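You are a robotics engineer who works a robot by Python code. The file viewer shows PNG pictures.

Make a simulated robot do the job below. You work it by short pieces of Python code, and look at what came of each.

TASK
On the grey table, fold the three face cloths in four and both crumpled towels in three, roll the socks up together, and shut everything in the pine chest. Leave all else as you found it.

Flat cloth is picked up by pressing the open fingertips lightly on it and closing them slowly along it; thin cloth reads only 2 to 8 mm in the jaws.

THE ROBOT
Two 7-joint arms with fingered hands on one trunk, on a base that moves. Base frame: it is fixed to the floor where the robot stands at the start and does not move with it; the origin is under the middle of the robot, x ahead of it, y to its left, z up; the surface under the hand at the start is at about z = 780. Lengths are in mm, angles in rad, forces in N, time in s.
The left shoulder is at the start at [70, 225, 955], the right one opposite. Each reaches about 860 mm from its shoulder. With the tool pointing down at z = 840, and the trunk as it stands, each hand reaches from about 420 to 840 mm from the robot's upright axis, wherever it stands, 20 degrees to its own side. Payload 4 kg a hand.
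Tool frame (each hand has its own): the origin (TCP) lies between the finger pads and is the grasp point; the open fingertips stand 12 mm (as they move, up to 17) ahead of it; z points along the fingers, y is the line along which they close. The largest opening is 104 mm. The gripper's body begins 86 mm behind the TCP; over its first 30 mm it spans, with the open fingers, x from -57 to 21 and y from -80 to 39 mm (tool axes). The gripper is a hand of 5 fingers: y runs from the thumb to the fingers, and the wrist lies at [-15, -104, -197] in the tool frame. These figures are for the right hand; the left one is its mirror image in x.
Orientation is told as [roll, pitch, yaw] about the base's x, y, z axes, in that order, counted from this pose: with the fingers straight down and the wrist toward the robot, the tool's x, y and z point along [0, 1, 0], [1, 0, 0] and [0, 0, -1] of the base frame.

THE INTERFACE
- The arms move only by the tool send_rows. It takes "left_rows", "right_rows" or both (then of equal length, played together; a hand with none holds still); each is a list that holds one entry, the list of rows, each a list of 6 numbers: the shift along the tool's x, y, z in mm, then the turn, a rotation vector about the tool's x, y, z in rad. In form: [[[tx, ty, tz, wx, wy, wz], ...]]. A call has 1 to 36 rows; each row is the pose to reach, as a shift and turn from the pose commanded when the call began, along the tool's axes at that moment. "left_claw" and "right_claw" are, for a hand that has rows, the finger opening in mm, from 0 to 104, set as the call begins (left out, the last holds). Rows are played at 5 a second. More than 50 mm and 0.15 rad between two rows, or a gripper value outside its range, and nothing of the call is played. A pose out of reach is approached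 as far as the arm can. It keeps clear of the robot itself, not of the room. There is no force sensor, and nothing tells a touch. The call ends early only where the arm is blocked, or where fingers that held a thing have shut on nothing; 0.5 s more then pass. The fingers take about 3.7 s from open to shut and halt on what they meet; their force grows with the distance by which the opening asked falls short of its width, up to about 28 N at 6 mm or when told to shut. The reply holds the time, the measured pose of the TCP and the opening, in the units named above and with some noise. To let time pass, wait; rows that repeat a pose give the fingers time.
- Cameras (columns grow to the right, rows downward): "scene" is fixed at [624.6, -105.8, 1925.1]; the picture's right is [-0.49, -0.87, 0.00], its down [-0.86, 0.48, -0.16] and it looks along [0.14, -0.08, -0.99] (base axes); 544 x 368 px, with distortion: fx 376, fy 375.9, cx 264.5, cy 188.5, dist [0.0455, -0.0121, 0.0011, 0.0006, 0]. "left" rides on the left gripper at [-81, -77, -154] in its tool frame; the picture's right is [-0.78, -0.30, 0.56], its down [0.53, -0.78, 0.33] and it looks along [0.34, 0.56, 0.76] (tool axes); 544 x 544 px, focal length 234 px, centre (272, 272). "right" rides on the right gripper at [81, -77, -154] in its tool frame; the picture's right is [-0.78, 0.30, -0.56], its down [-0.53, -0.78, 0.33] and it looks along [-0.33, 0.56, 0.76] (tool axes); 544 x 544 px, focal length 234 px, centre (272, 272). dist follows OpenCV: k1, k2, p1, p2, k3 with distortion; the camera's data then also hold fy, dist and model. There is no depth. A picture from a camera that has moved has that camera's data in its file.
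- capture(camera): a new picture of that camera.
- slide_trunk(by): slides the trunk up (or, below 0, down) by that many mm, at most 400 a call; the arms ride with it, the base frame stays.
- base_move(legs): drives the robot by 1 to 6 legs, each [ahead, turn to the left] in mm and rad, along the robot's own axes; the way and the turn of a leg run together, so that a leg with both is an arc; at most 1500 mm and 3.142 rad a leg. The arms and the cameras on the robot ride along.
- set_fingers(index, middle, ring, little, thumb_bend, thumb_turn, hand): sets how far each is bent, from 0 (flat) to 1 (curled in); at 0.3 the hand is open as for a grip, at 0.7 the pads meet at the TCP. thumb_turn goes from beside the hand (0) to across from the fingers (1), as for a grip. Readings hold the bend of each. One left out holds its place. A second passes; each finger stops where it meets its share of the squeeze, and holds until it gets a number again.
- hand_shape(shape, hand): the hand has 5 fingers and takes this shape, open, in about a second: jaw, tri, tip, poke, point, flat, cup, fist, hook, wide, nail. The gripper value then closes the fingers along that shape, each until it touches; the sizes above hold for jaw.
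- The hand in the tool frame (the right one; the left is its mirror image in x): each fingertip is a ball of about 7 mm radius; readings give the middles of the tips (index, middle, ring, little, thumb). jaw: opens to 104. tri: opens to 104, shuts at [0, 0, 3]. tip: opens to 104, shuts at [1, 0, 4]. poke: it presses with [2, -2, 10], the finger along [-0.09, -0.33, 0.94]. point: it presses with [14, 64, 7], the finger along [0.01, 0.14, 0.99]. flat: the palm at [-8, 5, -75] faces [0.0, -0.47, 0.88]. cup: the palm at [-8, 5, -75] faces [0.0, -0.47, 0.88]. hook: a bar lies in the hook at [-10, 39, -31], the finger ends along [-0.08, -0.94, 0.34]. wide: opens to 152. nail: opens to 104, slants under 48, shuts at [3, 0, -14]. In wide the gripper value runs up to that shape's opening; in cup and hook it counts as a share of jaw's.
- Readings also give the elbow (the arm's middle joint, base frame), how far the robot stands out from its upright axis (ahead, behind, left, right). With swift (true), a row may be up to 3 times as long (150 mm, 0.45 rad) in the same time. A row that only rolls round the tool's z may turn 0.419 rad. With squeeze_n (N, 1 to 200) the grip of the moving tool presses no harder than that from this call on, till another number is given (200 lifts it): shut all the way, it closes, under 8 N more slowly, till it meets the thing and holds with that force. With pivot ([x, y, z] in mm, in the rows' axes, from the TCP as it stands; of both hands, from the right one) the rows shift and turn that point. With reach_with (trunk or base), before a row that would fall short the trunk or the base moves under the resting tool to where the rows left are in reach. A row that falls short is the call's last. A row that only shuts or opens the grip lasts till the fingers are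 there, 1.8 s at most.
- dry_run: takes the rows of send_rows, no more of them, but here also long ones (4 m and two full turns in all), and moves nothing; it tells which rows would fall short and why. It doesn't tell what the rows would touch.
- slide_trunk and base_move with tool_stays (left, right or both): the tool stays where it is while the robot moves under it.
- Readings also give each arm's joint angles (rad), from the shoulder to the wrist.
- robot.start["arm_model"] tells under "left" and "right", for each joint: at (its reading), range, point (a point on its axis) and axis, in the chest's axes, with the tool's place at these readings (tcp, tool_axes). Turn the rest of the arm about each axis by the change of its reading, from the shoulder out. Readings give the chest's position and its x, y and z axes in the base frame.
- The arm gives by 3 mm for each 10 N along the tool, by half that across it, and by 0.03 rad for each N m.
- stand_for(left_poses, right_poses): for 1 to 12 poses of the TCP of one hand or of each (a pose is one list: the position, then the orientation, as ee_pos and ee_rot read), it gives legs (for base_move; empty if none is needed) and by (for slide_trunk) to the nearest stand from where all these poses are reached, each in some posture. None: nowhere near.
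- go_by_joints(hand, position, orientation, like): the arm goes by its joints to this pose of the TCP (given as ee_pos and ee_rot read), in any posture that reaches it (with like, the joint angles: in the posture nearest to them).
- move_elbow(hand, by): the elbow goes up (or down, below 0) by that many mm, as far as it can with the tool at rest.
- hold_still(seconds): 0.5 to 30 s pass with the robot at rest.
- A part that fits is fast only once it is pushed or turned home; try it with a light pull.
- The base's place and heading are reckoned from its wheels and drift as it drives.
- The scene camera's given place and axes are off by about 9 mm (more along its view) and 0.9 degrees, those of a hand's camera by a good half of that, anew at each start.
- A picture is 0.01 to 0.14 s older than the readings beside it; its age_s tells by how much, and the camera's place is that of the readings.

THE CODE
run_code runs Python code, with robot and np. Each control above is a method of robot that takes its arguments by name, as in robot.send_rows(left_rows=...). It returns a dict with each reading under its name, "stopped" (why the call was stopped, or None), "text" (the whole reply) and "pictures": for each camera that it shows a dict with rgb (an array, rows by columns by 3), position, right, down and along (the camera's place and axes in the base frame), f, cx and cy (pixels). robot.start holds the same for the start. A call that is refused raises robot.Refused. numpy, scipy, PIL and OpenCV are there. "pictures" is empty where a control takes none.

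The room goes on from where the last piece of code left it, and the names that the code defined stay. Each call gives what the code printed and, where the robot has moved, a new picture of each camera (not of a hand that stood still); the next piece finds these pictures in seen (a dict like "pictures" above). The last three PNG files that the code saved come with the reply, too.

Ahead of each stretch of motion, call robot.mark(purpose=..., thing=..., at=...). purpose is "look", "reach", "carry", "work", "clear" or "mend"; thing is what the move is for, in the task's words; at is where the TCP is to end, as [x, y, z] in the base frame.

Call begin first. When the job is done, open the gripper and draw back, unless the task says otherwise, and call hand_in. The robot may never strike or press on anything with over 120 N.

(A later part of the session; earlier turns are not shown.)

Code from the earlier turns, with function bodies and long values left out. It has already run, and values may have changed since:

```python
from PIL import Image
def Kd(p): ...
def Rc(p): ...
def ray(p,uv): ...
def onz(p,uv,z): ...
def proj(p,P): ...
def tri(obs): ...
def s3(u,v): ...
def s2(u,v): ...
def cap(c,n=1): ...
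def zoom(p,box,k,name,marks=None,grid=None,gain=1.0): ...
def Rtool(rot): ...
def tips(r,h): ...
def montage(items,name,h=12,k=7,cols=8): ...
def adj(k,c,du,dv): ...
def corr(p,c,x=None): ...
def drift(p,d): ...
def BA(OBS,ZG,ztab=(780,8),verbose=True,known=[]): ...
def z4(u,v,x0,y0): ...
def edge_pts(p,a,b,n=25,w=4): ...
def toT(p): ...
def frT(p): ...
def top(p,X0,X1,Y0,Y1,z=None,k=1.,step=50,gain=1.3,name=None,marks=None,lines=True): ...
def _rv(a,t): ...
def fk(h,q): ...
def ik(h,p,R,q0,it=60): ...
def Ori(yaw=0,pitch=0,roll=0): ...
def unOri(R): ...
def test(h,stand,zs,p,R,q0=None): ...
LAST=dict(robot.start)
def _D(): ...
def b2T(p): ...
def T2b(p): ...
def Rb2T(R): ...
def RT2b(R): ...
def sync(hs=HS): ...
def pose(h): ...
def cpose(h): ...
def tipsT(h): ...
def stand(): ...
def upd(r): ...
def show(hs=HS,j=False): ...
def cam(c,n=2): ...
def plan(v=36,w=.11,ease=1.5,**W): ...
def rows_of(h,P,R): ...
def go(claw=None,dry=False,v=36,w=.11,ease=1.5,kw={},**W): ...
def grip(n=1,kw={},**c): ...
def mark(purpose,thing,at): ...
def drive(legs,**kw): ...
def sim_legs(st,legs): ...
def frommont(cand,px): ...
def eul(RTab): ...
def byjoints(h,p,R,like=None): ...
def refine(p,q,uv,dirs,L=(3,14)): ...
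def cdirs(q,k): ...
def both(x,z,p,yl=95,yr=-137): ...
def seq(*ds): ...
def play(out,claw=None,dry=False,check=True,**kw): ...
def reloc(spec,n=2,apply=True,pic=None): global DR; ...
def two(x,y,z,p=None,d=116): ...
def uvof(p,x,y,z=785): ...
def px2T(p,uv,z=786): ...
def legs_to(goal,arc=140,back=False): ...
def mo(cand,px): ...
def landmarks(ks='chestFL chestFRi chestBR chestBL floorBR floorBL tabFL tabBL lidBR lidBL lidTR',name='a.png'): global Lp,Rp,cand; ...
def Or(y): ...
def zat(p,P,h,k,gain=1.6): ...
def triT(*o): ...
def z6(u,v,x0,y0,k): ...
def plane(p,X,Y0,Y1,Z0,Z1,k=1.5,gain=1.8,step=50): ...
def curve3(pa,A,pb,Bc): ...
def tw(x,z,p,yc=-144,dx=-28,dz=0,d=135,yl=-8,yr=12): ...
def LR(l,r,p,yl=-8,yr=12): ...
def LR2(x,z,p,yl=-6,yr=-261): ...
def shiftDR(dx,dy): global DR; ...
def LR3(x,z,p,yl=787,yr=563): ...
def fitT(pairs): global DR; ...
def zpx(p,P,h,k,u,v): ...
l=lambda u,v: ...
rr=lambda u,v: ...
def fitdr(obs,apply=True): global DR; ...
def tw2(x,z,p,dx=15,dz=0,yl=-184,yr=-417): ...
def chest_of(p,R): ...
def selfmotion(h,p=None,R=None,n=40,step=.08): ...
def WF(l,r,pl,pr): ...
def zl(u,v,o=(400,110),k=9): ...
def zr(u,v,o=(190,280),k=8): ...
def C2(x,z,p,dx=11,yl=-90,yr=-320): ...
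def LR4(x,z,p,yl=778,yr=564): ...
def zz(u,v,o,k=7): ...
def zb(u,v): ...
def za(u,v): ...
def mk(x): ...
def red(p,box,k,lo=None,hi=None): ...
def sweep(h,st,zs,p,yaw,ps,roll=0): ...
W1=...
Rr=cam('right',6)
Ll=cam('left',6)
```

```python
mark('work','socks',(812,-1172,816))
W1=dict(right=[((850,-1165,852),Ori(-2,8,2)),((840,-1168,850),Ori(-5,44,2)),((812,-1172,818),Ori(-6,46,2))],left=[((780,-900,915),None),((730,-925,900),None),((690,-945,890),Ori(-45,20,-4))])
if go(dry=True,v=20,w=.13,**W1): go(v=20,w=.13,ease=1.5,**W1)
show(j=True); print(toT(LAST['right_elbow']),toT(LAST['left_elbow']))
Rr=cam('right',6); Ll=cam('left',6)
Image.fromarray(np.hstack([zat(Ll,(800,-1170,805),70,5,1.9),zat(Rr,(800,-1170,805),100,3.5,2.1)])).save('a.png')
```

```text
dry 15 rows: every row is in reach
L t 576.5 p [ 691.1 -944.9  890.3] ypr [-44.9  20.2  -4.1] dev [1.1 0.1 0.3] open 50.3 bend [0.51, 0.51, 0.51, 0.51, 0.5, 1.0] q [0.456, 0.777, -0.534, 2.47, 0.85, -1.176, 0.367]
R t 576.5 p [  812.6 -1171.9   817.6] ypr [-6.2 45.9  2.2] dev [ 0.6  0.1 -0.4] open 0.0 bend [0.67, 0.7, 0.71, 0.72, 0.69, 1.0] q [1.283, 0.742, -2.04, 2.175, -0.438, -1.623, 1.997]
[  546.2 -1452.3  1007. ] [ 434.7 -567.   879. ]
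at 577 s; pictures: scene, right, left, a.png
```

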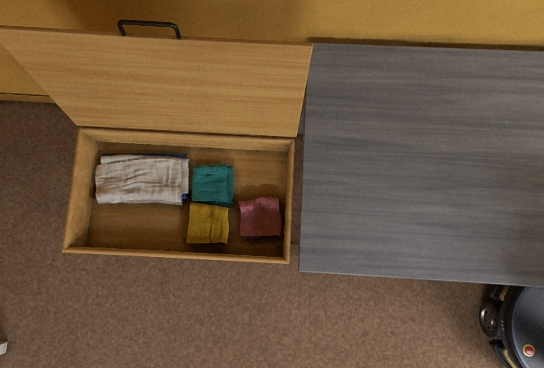

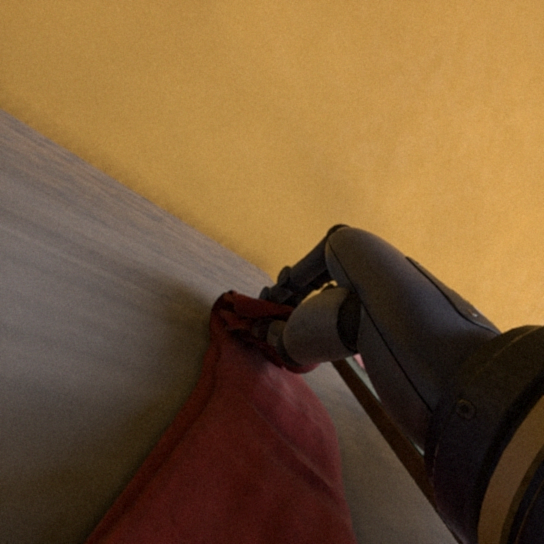

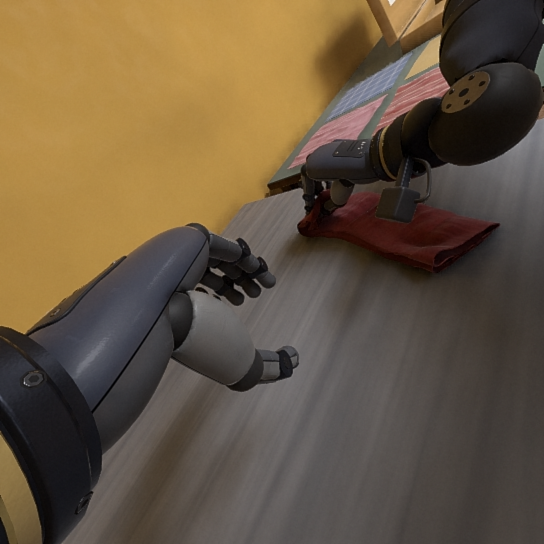

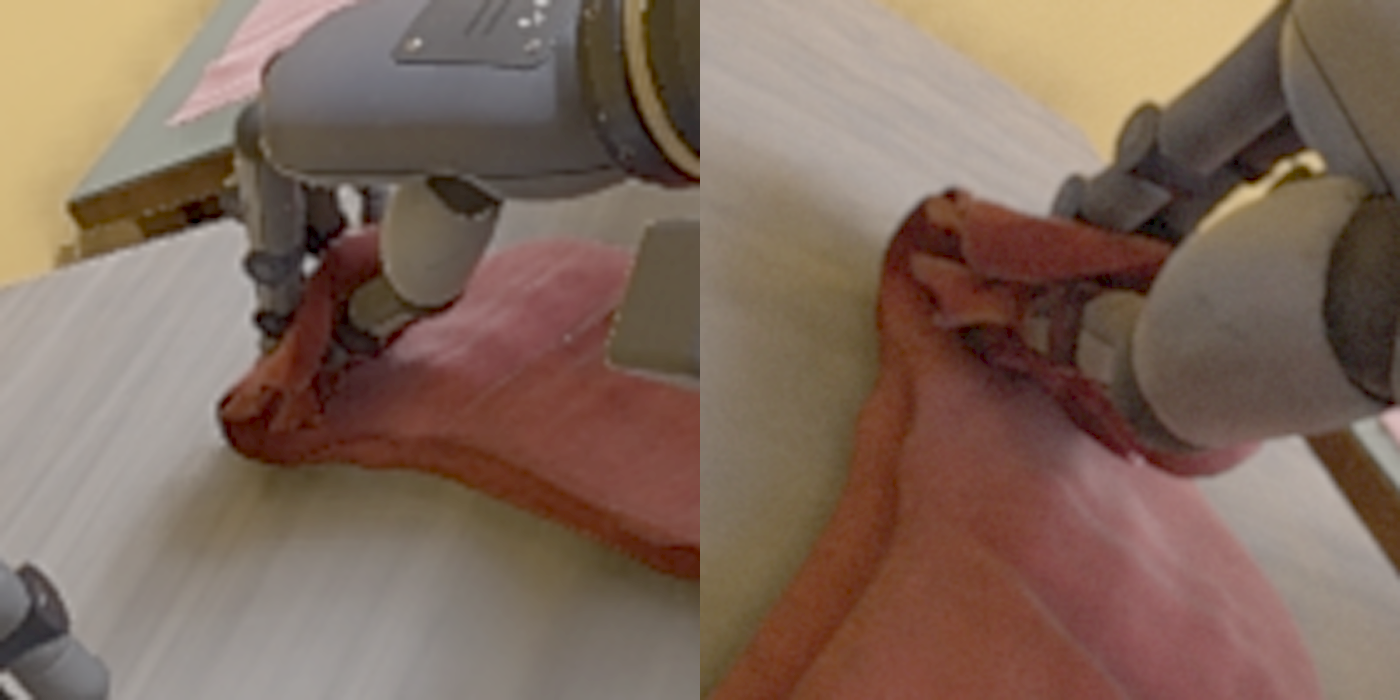

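```python
go(v=12,ease=1,right=[((800,-1174,812),Ori(-8,48,2))])
mark('work','socks',(810,-1175,865))
go(claw=dict(right=46),v=3,ease=.3,right=[((799,-1174,818),None)])
go(v=24,w=.14,ease=1.5,right=[((790,-1174,845),Ori(-8,40,2)),((812,-1178,872),Ori(-10,-15,2))])
show(['right'])
Rr=cam('right',6); Ll=cam('left',6)
Image.fromarray(np.hstack([zat(Ll,(790,-1170,800),60,6,1.9),zat(Rr,(790,-1170,800),90,4,2.1)])).save('a.png')
top(Rr,560,900,-1320,-1020,z=795,k=2.2,step=50,gain=1.9,name='b.png')
```

```text
R t 581.0 p [  812.7 -1178.1   871.9] ypr [ -9.7 -15.2   2.1] dev [ 0.7 -0.1 -0.1] open 47.3 bend [0.52, 0.52, 0.52, 0.52, 0.52, 1.0]
at 581 s; pictures: scene, right, a.png, b.png
```

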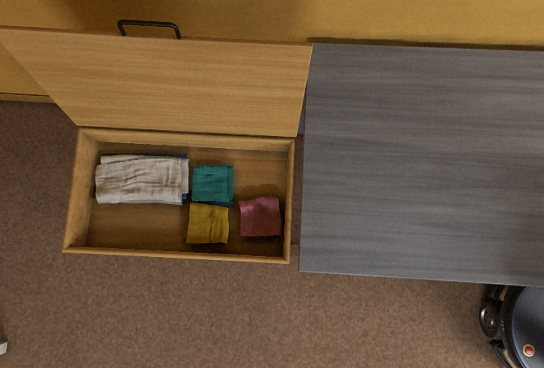

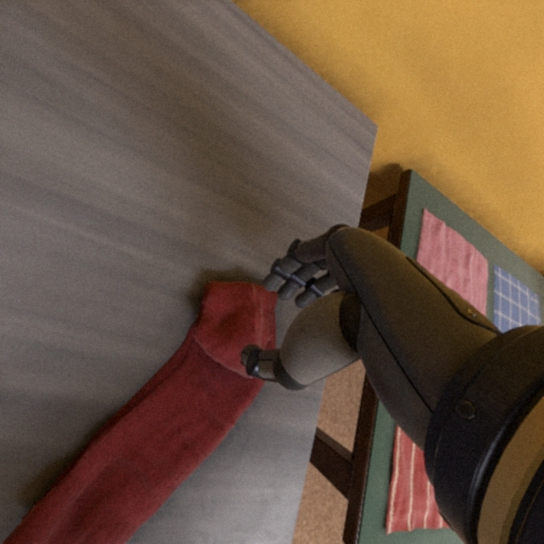

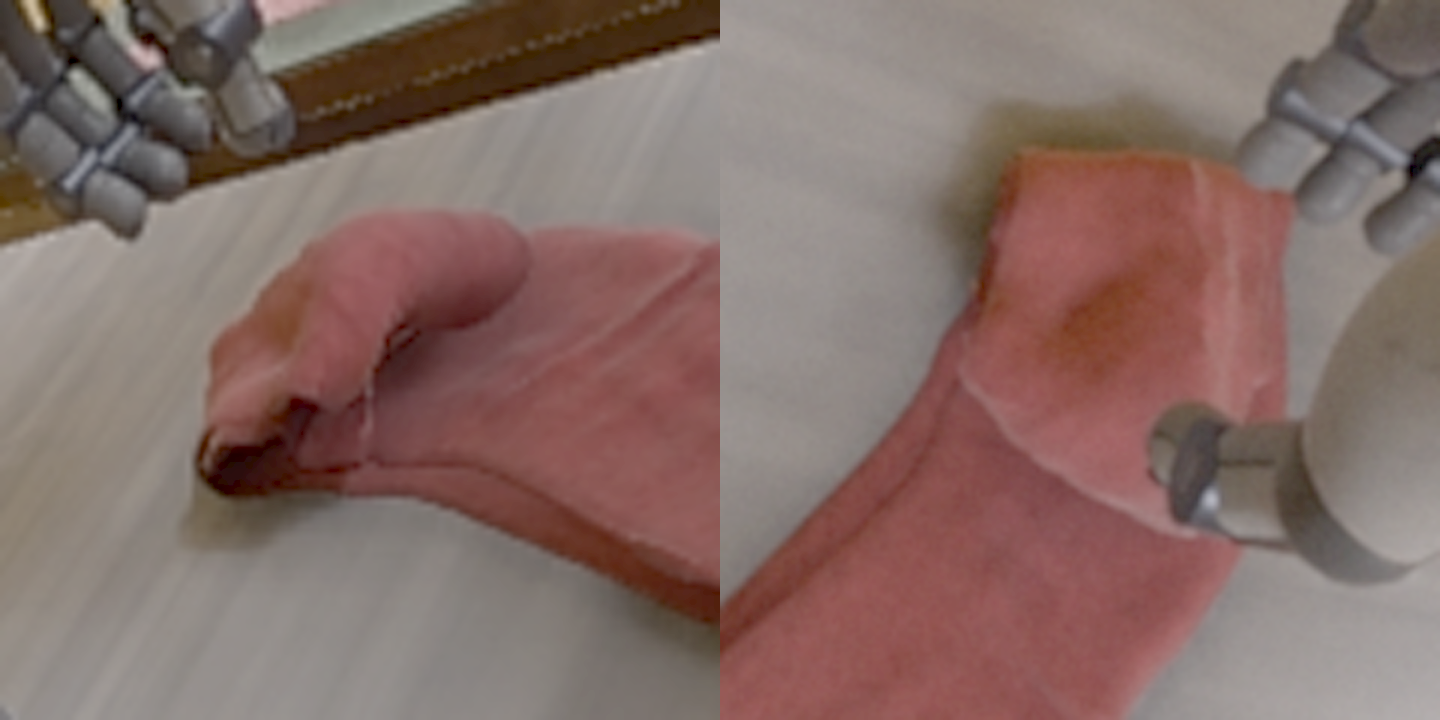

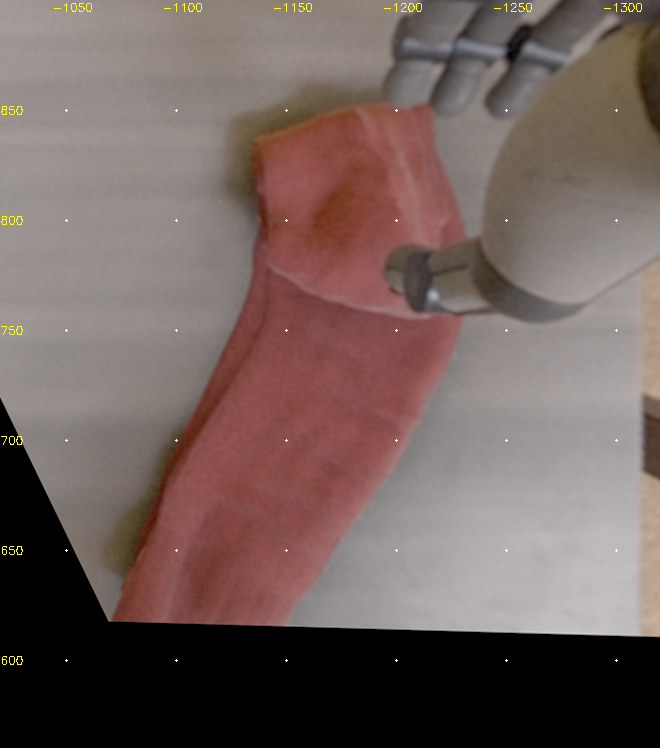

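```python
def close_down(h,p1,R=None,n=9,c=0):
    p0,R0=cpose(h); R=R0 if R is None else R
    s=np.r_[np.clip((np.arange(1,n+1)-.5)/(n-.5),0,1),1,1]
    return play({h:(np.array([p0+(np.array(p1)-p0)*t for t in s]),np.array([R]*len(s)))},{h:c})
O=Ori(10,-28,3)
mark('reach','socks',(827,-1172,810.5))
go(v=18,ease=1.5,claw=dict(right=56),right=[((832,-1171,835),O),((827,-1172,810.5),O)]); show(['right']); print(tipsT('right')[[0,1,2,4]].round())
Rr=cam('right',3); Ll=cam('left',3); a=np.hstack([zat(Ll,(810,-1170,805),60,5,1.9),zat(Rr,(810,-1170,805),100,3,2.1)])
mark('work','socks',(722,-1161,820))
close_down('right',(826,-1172,796.5)); show(['right']); print(tipsT('right')[[0,1,2,4]].round())
Rr=cam('right',3); Ll=cam('left',3); b=np.hstack([zat(Ll,(810,-1170,805),60,5,1.9),zat(Rr,(810,-1170,805),100,3,2.1)])
Image.fromarray(np.vstack([a,b])).save('a.png')
```

```text
R t 582.8 p [  827.1 -1172.1   810. ] ypr [ 10.1 -28.1   3. ] dev [ 0.1 -0.1 -0.5] open 54.1 bend [0.49, 0.48, 0.49, 0.48, 0.51, 1.0]
[[  855. -1160.   792.]
 [  858. -1178.   790.]
 [  862. -1194.   792.]
 [  795. -1178.   825.]]
R t 587.6 p [  827.1 -1171.9   799.2] ypr [  9.9 -28.    3. ] dev [1.1 0.1 2.7] open 0.0 bend [0.69, 0.69, 0.71, 0.72, 0.69, 1.0]
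[[  829. -1164.   792.]
 [  830. -1184.   791.]
 [  831. -1200.   797.]
 [  814. -1173.   802.]]
at 588 s; pictures: scene, right, a.png
```

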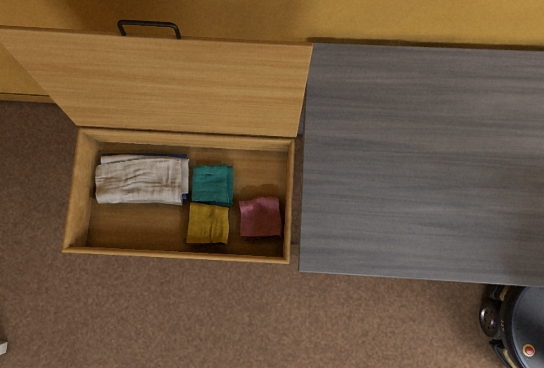

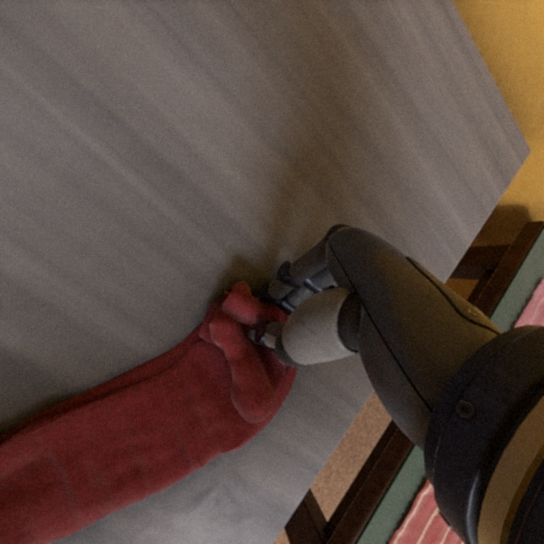

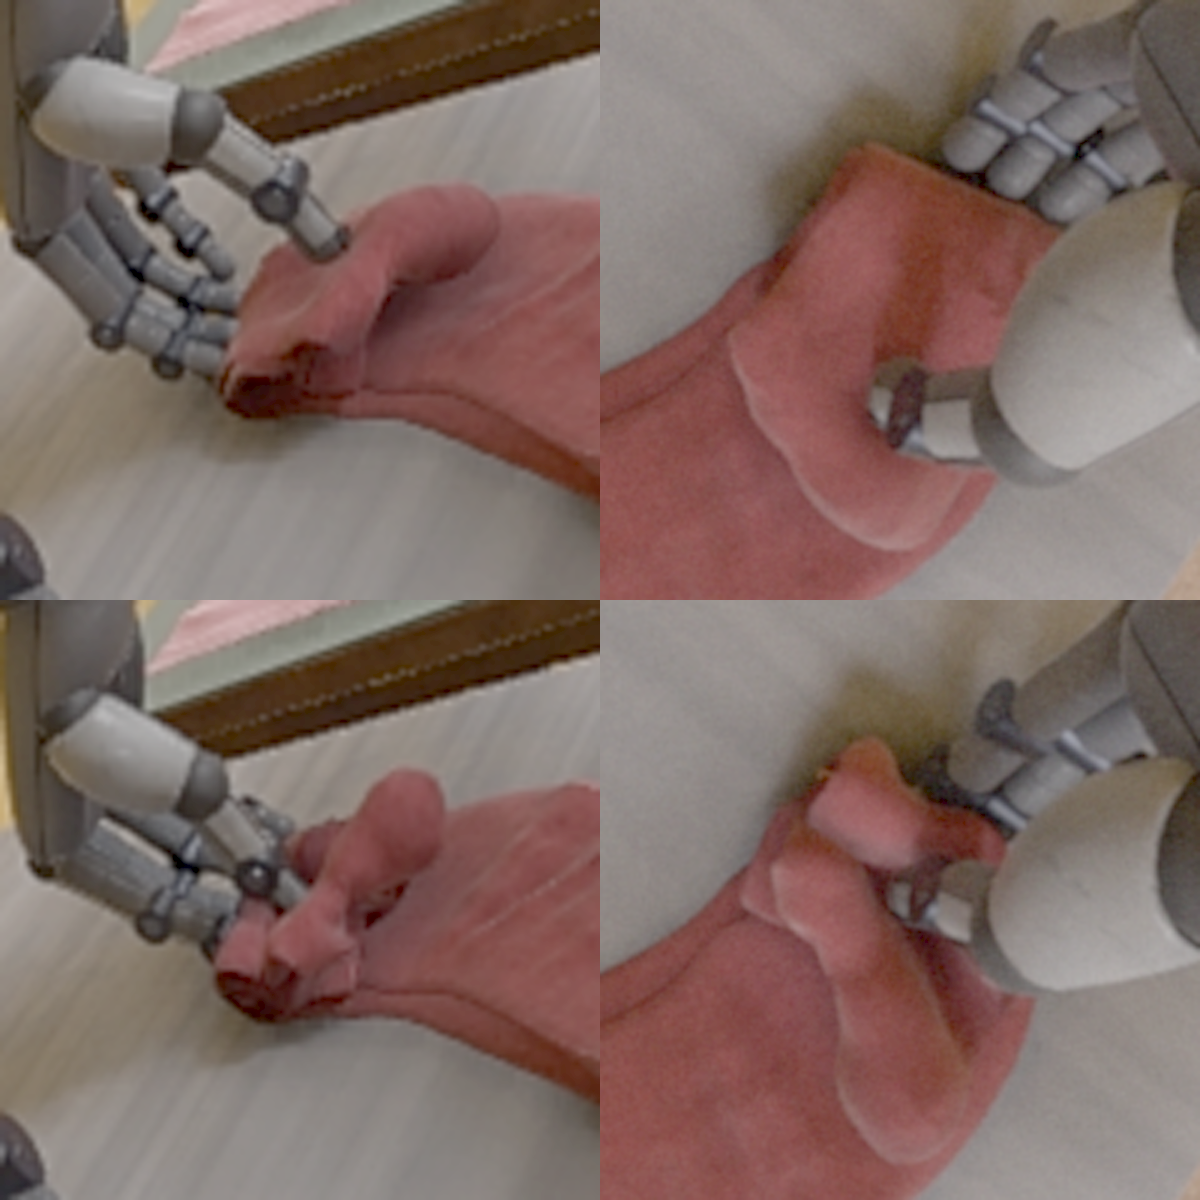

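```python
W1=dict(right=[((820,-1171,828),Ori(6,-20,3)),((790,-1168,850),Ori(-6,8,2)),((755,-1164,842),Ori(-18,36,2)),((732,-1161,822),Ori(-24,50,2))])
if go(dry=True,v=20,w=.13,**W1): go(v=20,w=.13,ease=1.5,**W1)
show(['right'],j=True); print(toT(LAST['right_elbow']))
Rr=cam('right',4); Ll=cam('left',4)
Image.fromarray(np.hstack([zat(Ll,(750,-1170,805),70,5,1.9),zat(Rr,(750,-1170,805),110,350/110,2.3)[:700,:700]])).save('a.png')
```

```text
dry 14 rows: every row is in reach
R t 591.5 p [  732.6 -1160.5   821.8] ypr [-23.6  49.8   1.7] dev [ 0.6  0.5 -0.2] open 0.0 bend [0.64, 0.65, 0.71, 0.72, 0.7, 1.0] q [0.567, 0.557, -1.461, 2.225, -0.932, -1.937, 1.47]
[  462.2 -1399.3   845. ]
at 592 s; pictures: scene, right, a.png
```

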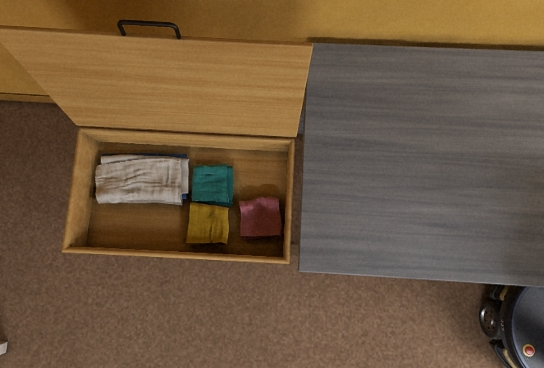

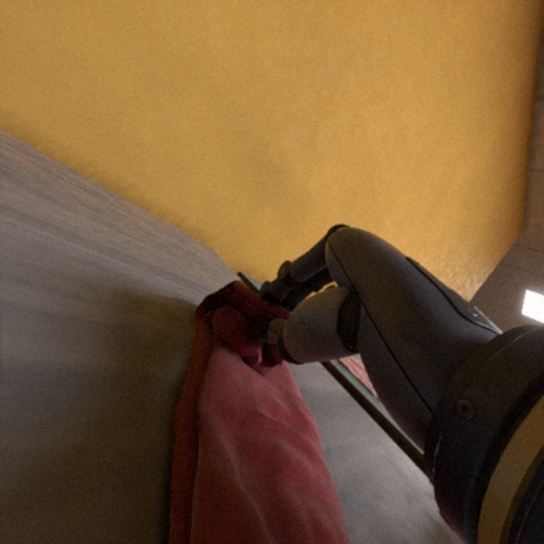

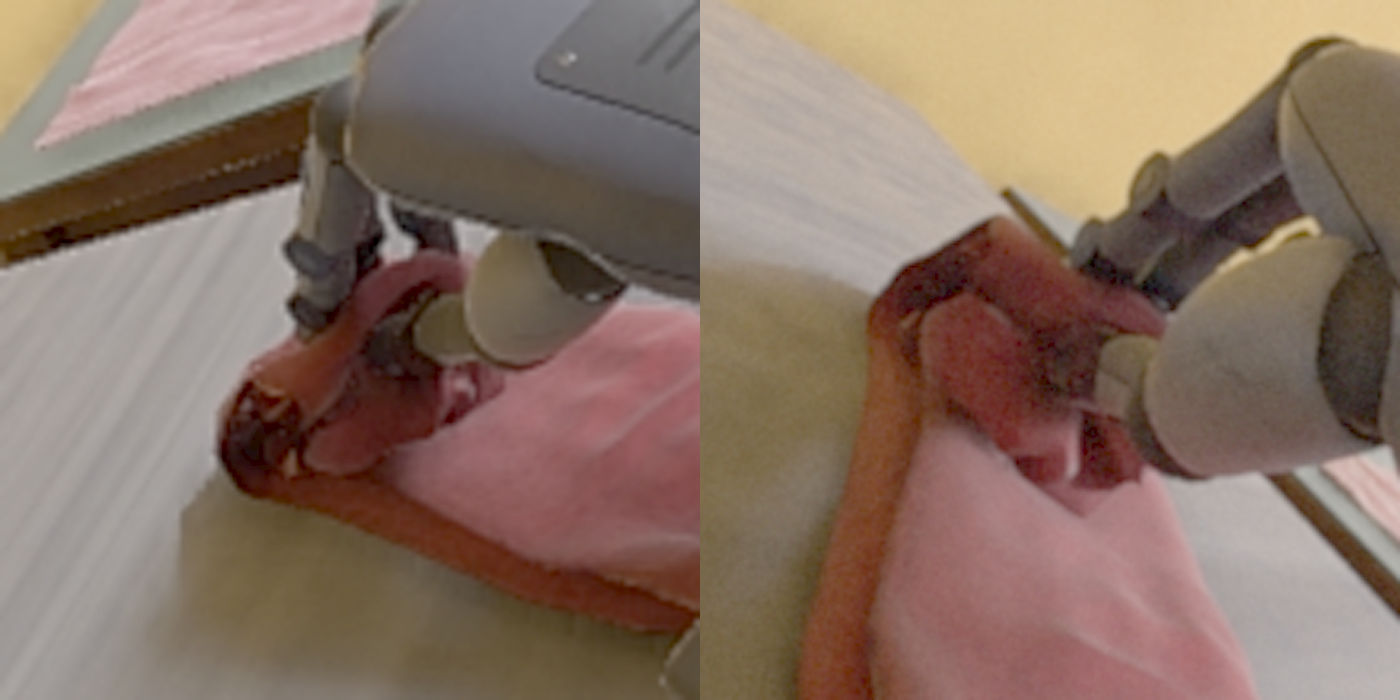

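```python
drive([(-20,0)]); show(['right'])
go(claw=dict(right=46),v=3,ease=.3,right=[(cpose('right')[0]+[-1,0,4],None)])
p=cpose('right')[0]
go(v=24,w=.14,ease=1.5,right=[(p+[-6,2,28],Ori(-20,38,2)),((745,-1166,878),Ori(-22,-15,2))])
show(['right'],j=True); print(toT(LAST['right_elbow']),stand())
Rr=cam('right',6); Ll=cam('left',6)
Image.fromarray(np.hstack([zat(Ll,(725,-1165,800),60,6,1.9),zat(Rr,(725,-1165,800),90,4,2.1)])).save('a.png')
top(Rr,480,840,-1320,-1020,z=800,k=2.2,step=50,gain=1.9,name='b.png')
```

```text
stand [  259.6 -1018.8    -0.4]
R t 592.3 p [  707.5 -1160.4   823.8] ypr [-23.6  50.    1.8] dev [0. 0. 0.] open 0.0 bend [0.64, 0.65, 0.71, 0.72, 0.7, 1.0]
Traceback (most recent call last):
  File "code165", line 4, in <module>
    go(v=24,w=.14,ease=1.5,right=[(p+[-6,2,28],Ori(-20,38,2)),((745,-1166,878),Ori(-22,-15,2))])
    ~~^^^^^^^^^^^^^^^^^^^^^^^^^^^^^^^^^^^^^^^^^^^^^^^^^^^^^^^^^^^^^^^^^^^^^^^^^^^^^^^^^^^^^^^^^^
  File "code8", line 82, in go
    def go(claw=None,dry=False,v=36,w=.11,ease=1.5,kw={},**W): return play(plan(v,w,ease,**W),claw,dry,**kw)
                                                                      ~~~~^^^^^^^^^^^^^^^^^^^^^^^^^^^^^^^^^^
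  File "code30", line 9, in play
    if 'every row is in reach' not in t: raise RuntimeError('not played: '+t)
                                         ^^^^^^^^^^^^^^^^^^^^^^^^^^^^^^^^^^^^
RuntimeError: not played: right hand would fall short: row 7, 8, 9, 10 (row 7: the arm would meet the robot's body; short by 5.0 mm and 0.07 rad; another posture of the arm reaches the last pose; with reach_with the robot looks for a place from which the rows are in reach)
at 593 s; pictures: scene, right, left
```

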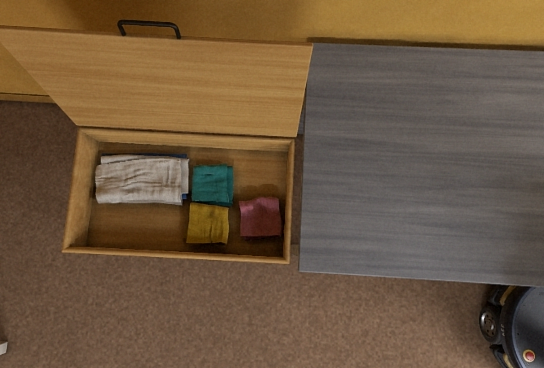

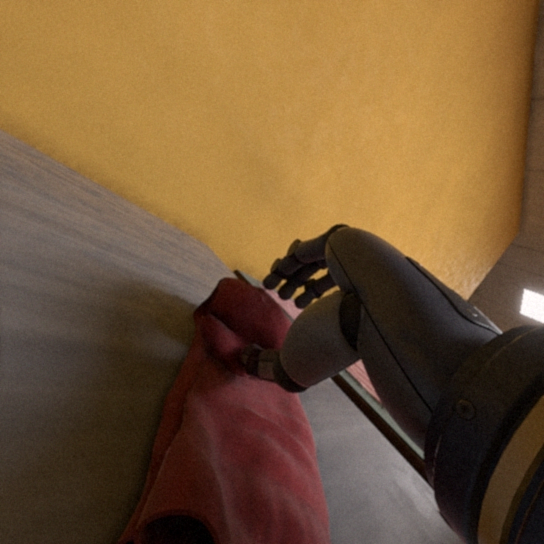

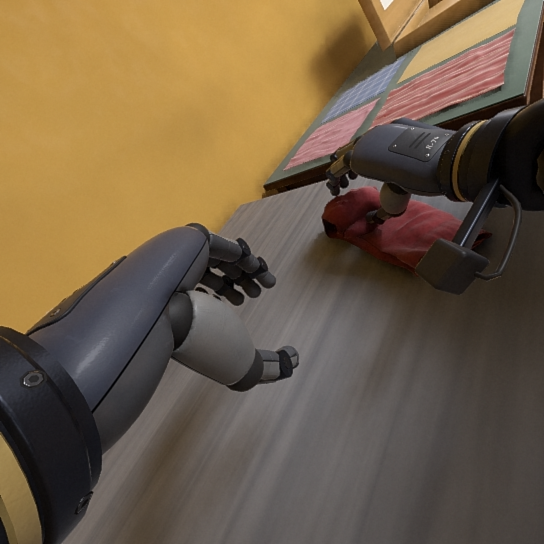

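```python
show(j=True); print(toT(LAST['right_elbow']))
p=cpose('right')[0]
for W1 in ([(p+[-6,2,28],Ori(-18,42,2)),((770,-1172,890),Ori(-5,25,2))],
           [(p+[-6,2,28],Ori(-18,42,2)),((780,-1172,890),Ori(0,20,2)),((780,-1172,890),Ori(-10,-15,2))],
           [(p+[-6,2,28],Ori(-18,42,2)),((800,-1172,890),Ori(5,20,2)),((770,-1172,885),Ori(-5,-15,2))]):
    go(dry=True,v=24,w=.14,right=W1)
for o in selfmotion('right'): print(o)
```

```text
L t 593.3 p [ 669.5 -944.8  889.8] ypr [-44.9  20.1  -4.1] dev [ 4.1  0.1 -2.2] open 50.3 bend [0.51, 0.51, 0.51, 0.51, 0.5, 1.0] q [0.456, 0.777, -0.534, 2.47, 0.853, -1.178, 0.368]
R t 593.3 p [  710.  -1160.8   825.5] ypr [-23.5  49.7   1.7] dev [ 3.5 -0.4 -2.3] open 44.9 bend [0.52, 0.52, 0.53, 0.54, 0.55, 1.0] q [0.517, 0.552, -1.405, 2.239, -0.962, -1.904, 1.428]
[  430.1 -1397.4   836. ]
dry 7 rows: every row is in reach
dry 11 rows: every row is in reach
dry 12 rows: every row is in reach
(1, array([ 0.5,  0.6, -1.4,  2.2, -1. , -1.9,  1.4]), array([ 217., -382., -251.]))
(1, array([ 0.7,  0.6, -1.6,  2.2, -0.8, -2.1,  1.6]), array([ 264., -384., -215.]))
(1, array([ 0.9,  0.5, -1.8,  2.2, -0.7, -2.2,  1.7]), array([ 305., -376., -176.]))
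(1, array([ 1.1,  0.5, -2. ,  2.2, -0.5, -2.3,  1.9]), array([ 339., -360., -136.]))
(1, array([ 1.3,  0.4, -2.2,  2.2, -0.2, -2.3,  2.1]), array([ 366., -335.,  -98.]))
(1, array([ 1.4,  0.3, -2.3,  2.2,  0. , -2.4,  2.4]), array([ 385., -305.,  -61.]))
(1, array([ 1.5,  0.2, -2.4,  2.2,  0.2, -2.3,  2.6]), array([ 397., -269.,  -26.]))
(1, array([ 1.6,  0. , -2.5,  2.2,  0.5, -2.3,  2.9]), array([ 400., -224.,    8.]))
(-1, array([ 0.5,  0.6, -1.4,  2.2, -1. , -1.9,  1.4]), array([ 217., -382., -251.]))
(-1, array([ 0.3,  0.5, -1.2,  2.2, -1.1, -1.7,  1.3]), array([ 164., -366., -283.]))
(-1, array([ 0.1,  0.4, -1. ,  2.2, -1.2, -1.5,  1.2]), array([ 108., -337., -309.]))
(-1, array([-0.1,  0.2, -0.8,  2.2, -1.3, -1.3,  1.1]), array([  52., -292., -323.]))
(-1, array([-0.3,  0.1, -0.6,  2.2, -1.3, -1. ,  1.1]), array([   1., -234., -323.]))
(-1, array([-0.4, -0.1, -0.5,  2.2, -1.4, -0.8,  1. ]), array([ -38., -165., -307.]))
(-1, array([-0.5, -0.4, -0.4,  2.2, -1.5, -0.5,  0.9]), array([ -60.,  -94., -274.]))
(-1, array([-0.6, -0.6, -0.3,  2.2, -1.6, -0.2,  0.9]), array([ -62.,  -26., -229.]))
at 594 s; pictures: scene
```

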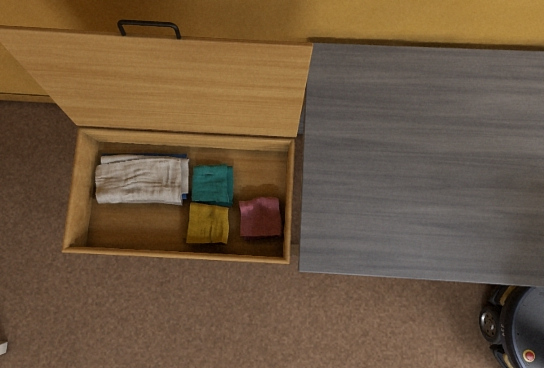

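```python
go(v=24,w=.14,right=[(p+[-6,2,28],Ori(-18,42,2)),((775,-1172,890),Ori(0,20,2)),((755,-1168,882),Ori(-10,-15,2))])
show(['right'],j=True); print(toT(LAST['right_elbow']),stand())
Rr=cam('right',6); Ll=cam('left',6)
Image.fromarray(np.hstack([zat(Ll,(725,-1165,800),60,6,1.9),zat(Rr,(725,-1165,800),90,4,2.1)])).save('a.png')
top(Rr,480,840,-1320,-1020,z=800,k=2.2,step=50,gain=1.9,name='b.png')
```

```text
R t 596.7 p [  758.8 -1168.5   879.4] ypr [ -9.9 -15.4   2. ] dev [ 3.8 -0.5 -2.6] open 46.9 bend [0.52, 0.52, 0.53, 0.53, 0.52, 1.0] q [1.023, 0.613, -0.853, 1.979, 0.897, -1.909, 1.157]
[  528.7 -1419.6   954. ] [  259.8 -1018.8    -0.4]
at 597 s; pictures: scene, right, a.png, b.png
```

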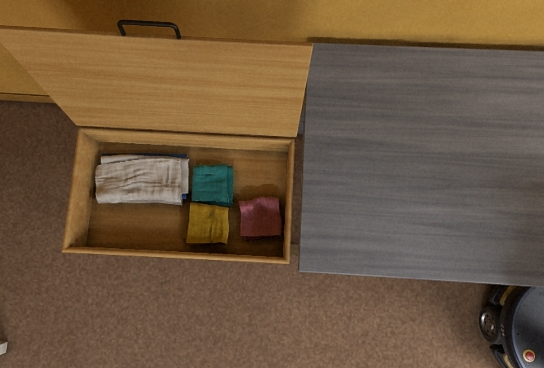

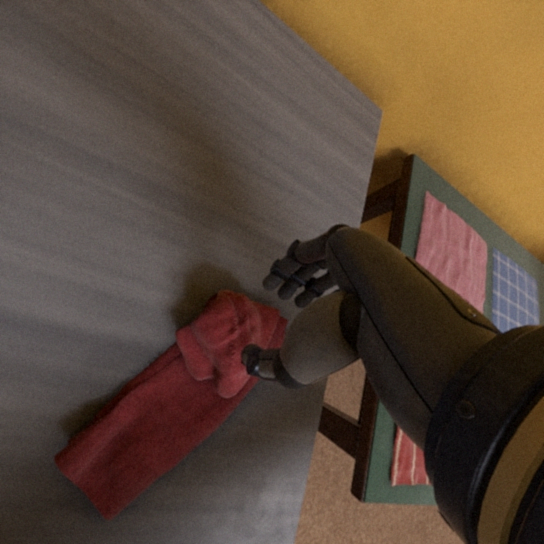

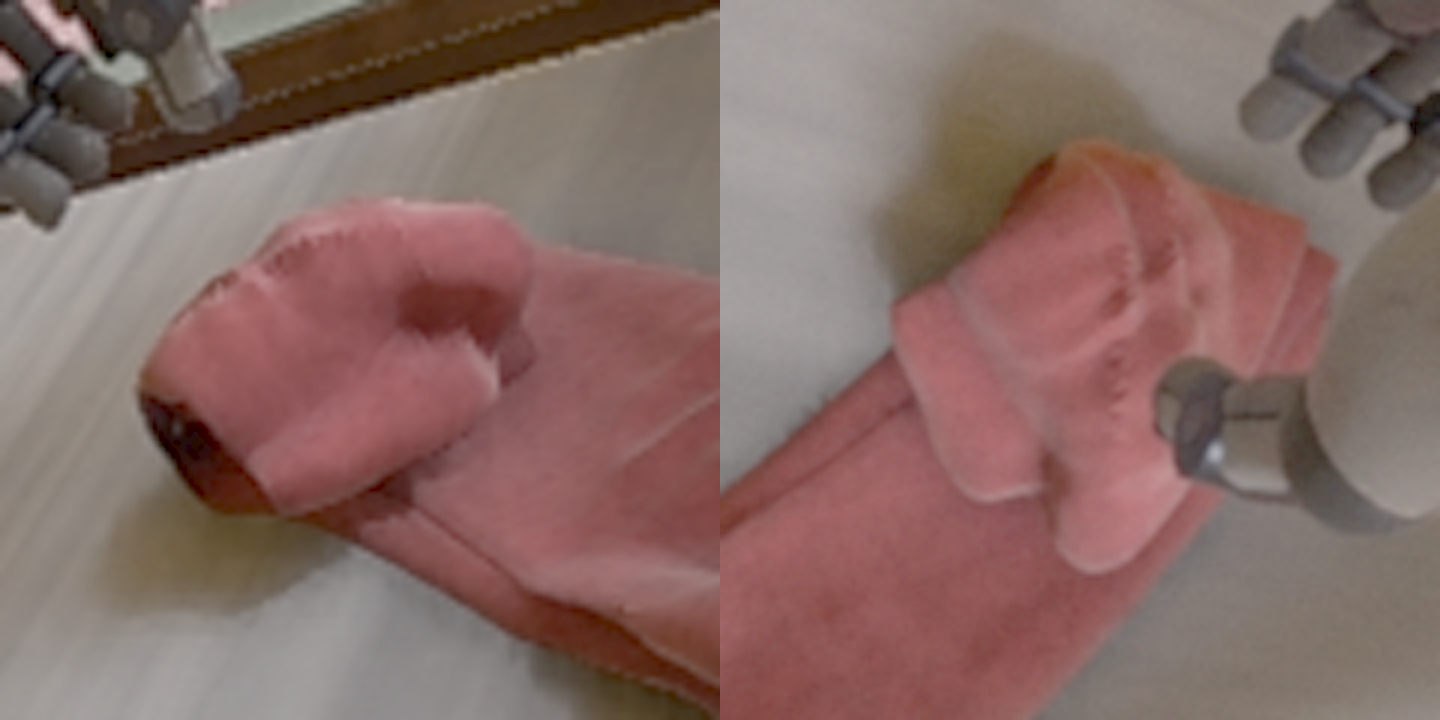

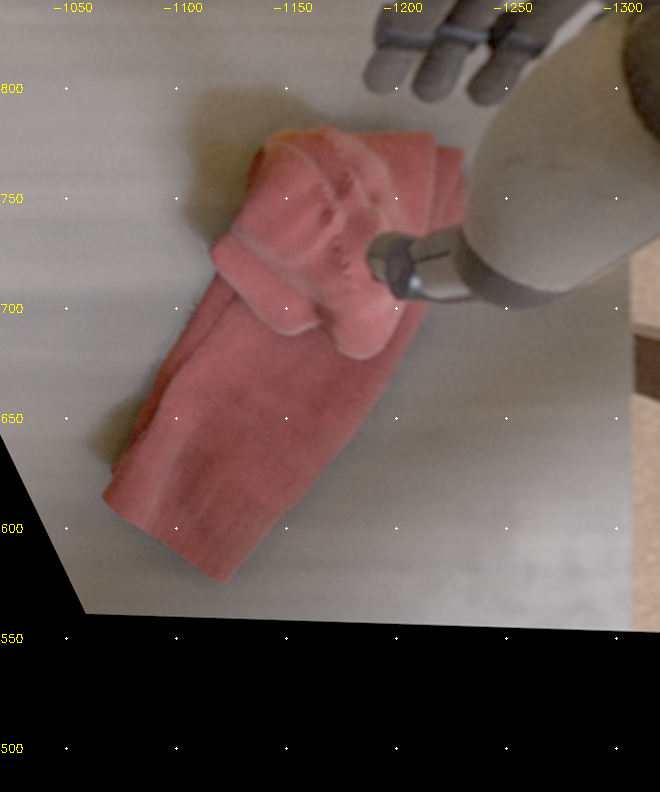

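```python
sync()
O=Ori(-10,-8,3)
mark('reach','socks',(735,-1168,801.5))
go(v=18,ease=1.5,claw=dict(right=104),right=[((742,-1169,868),Ori(-10,-12,3)),((735,-1168,845),O)])
if LAST['right_opening' if 'right_opening' in LAST else [k for k in LAST if k.startswith('right') and ('open' in k or 'grip' in k)][0]]<98: grip(n=1,right=104)
go(v=16,ease=1.5,right=[((735,-1168,801.5),O)])
show(['right'],j=True); print(tipsT('right')[[0,1,2,4]].round(),toT(LAST['right_elbow']))
Rr=cam('right',3); Ll=cam('left',3); a=np.hstack([zat(Ll,(735,-1168,805),70,5,1.9),zat(Rr,(735,-1168,805),140,2.5,2.1)]); Image.fromarray(a).save('a.png')
```

```text
R t 599.7 p [  735.7 -1168.2   801.5] ypr [-10.2  -7.8   2.8] dev [ 0.7 -0.2  0. ] open 95.9 bend [0.3, 0.3, 0.3, 0.3, 0.34, 0.97] q [0.913, 0.747, -1.077, 2.136, 0.679, -1.667, 1.325]
[[  794. -1172.   791.]
 [  791. -1189.   789.]
 [  789. -1206.   792.]
 [  677. -1158.   808.]] [  489.6 -1453.    941. ]
at 600 s; pictures: scene, right, a.png
```

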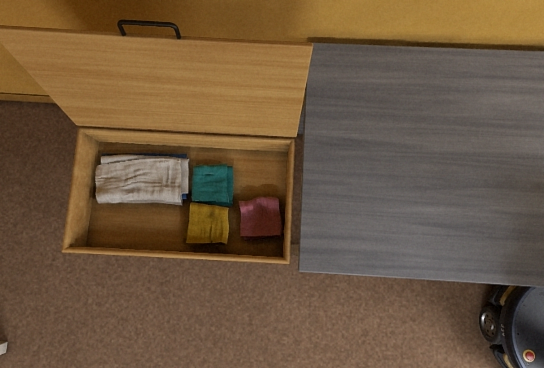

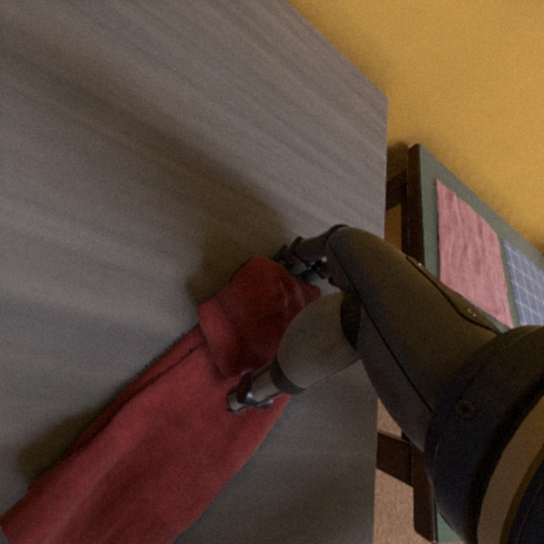

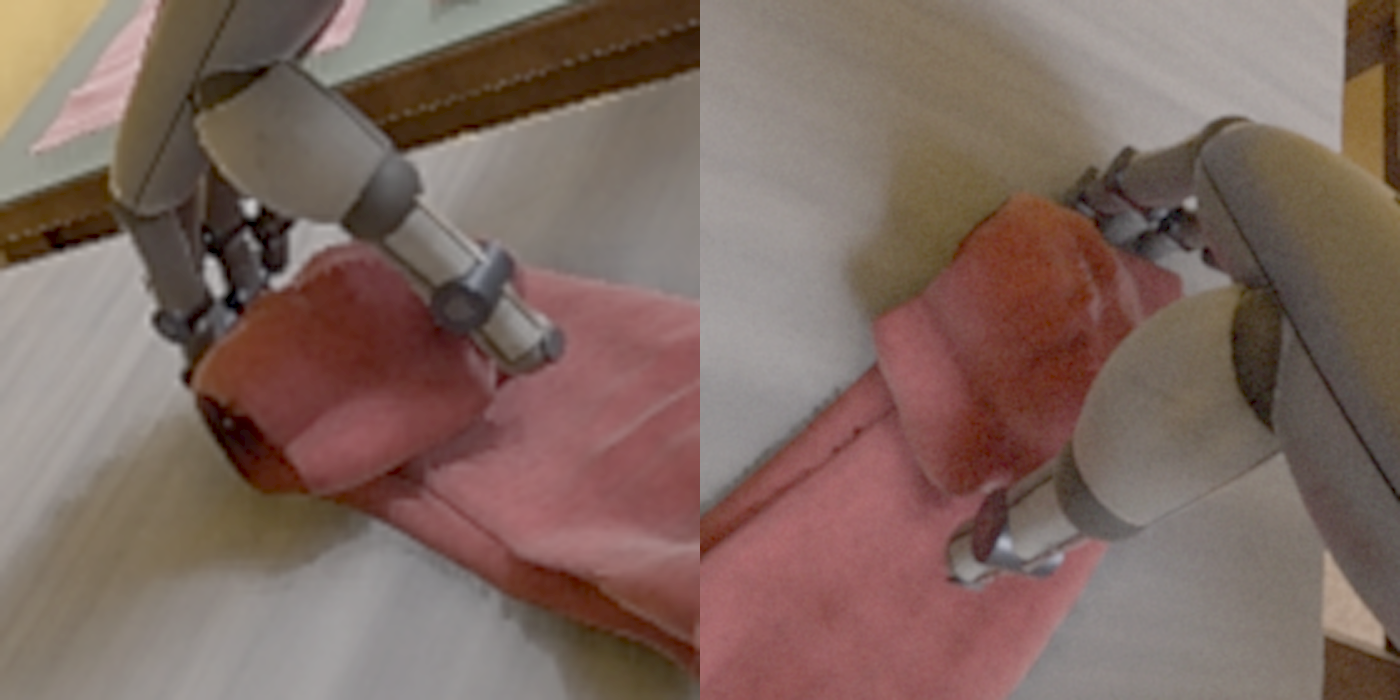

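```python
mark('work','socks',(768,-1168,799))
close_down('right',(768,-1168,798.5),n=15,c=0)
show(['right'],j=True); print(tipsT('right')[[0,1,2,4]].round())
Rr=cam('right',3); Ll=cam('left',3); a=np.hstack([zat(Ll,(755,-1168,805),70,5,1.9),zat(Rr,(755,-1168,805),140,2.5,2.1)]); Image.fromarray(a).save('a.png')
```

```text
R t 604.0 p [  768.9 -1167.9   799.6] ypr [-10.2  -7.7   2.8] dev [0.9 0.1 1.1] open 4.1 bend [0.7, 0.71, 0.71, 0.71, 0.59, 1.0] q [0.939, 0.707, -1.068, 2.014, 0.684, -1.621, 1.258]
[[  771. -1162.   796.]
 [  769. -1179.   795.]
 [  765. -1196.   797.]
 [  743. -1164.   798.]]
at 604 s; pictures: scene, right, a.png
```

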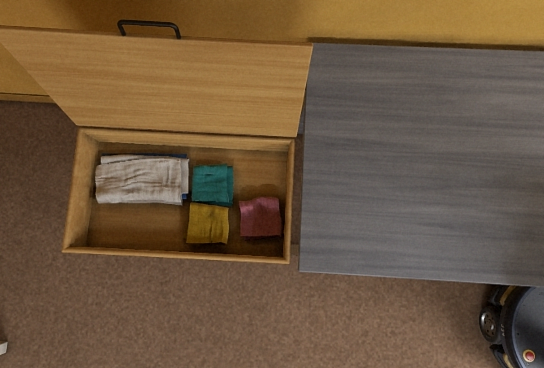

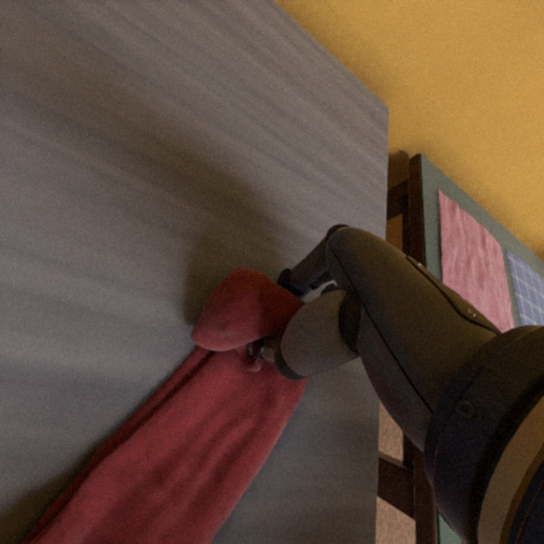

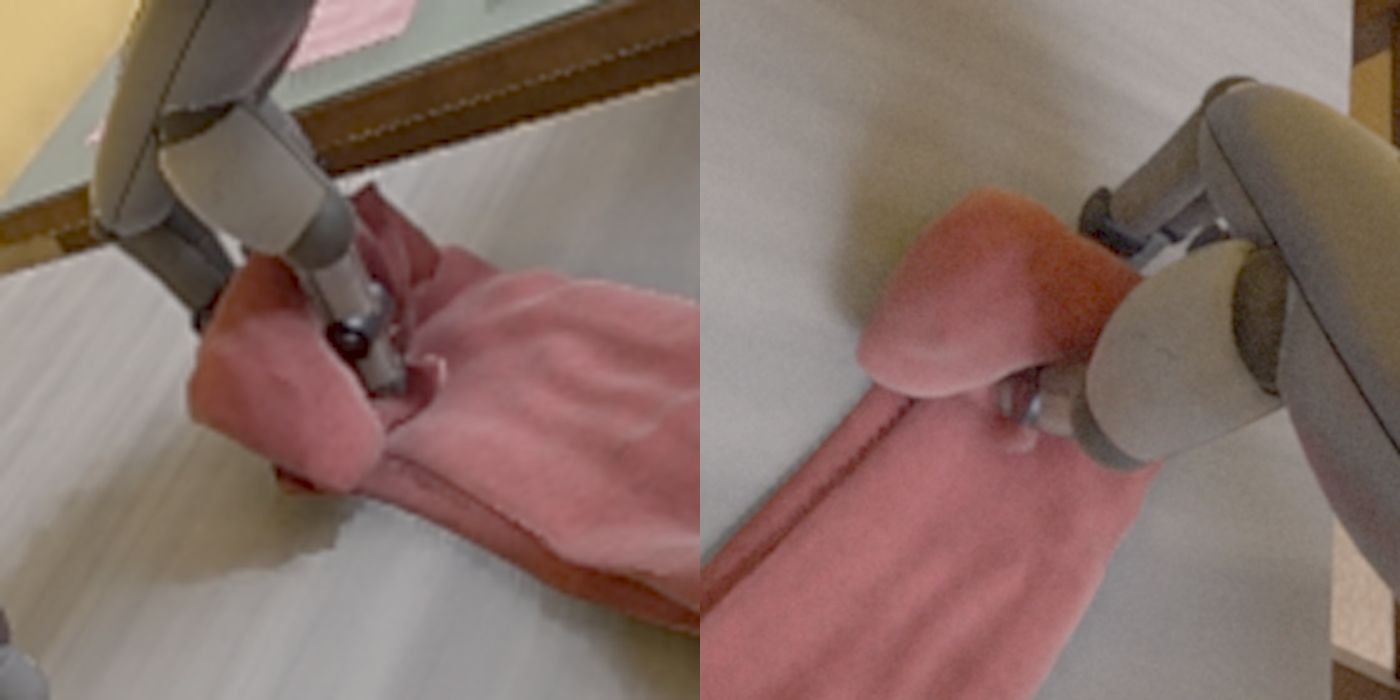

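```python
W1=dict(right=[((785,-1170,820),Ori(-10,0,3)),((825,-1174,842),Ori(-10,30,2)),((838,-1176,842),Ori(-10,54,2)),((818,-1172,822),Ori(-12,54,2))])
if go(dry=True,v=20,w=.13,**W1): go(v=20,w=.13,ease=1.5,**W1)
show(['right'],j=True); print(toT(LAST['right_elbow']))
Rr=cam('right',4); Ll=cam('left',4)
Image.fromarray(np.hstack([zat(Ll,(805,-1170,810),50,7,1.9),zat(Rr,(805,-1170,810),100,3.5,2.3)])).save('a.png')
```

```text
dry 12 rows: every row is in reach
R t 607.9 p [  818.3 -1172.2   822.1] ypr [-12.2  54.    2.3] dev [ 0.3 -0.2  0.1] open 0.0 bend [0.68, 0.7, 0.71, 0.72, 0.62, 1.0] q [0.724, 0.7, -1.417, 2.033, -0.777, -1.491, 1.677]
[  461.6 -1439.    892. ]
at 608 s; pictures: scene, right, a.png
```

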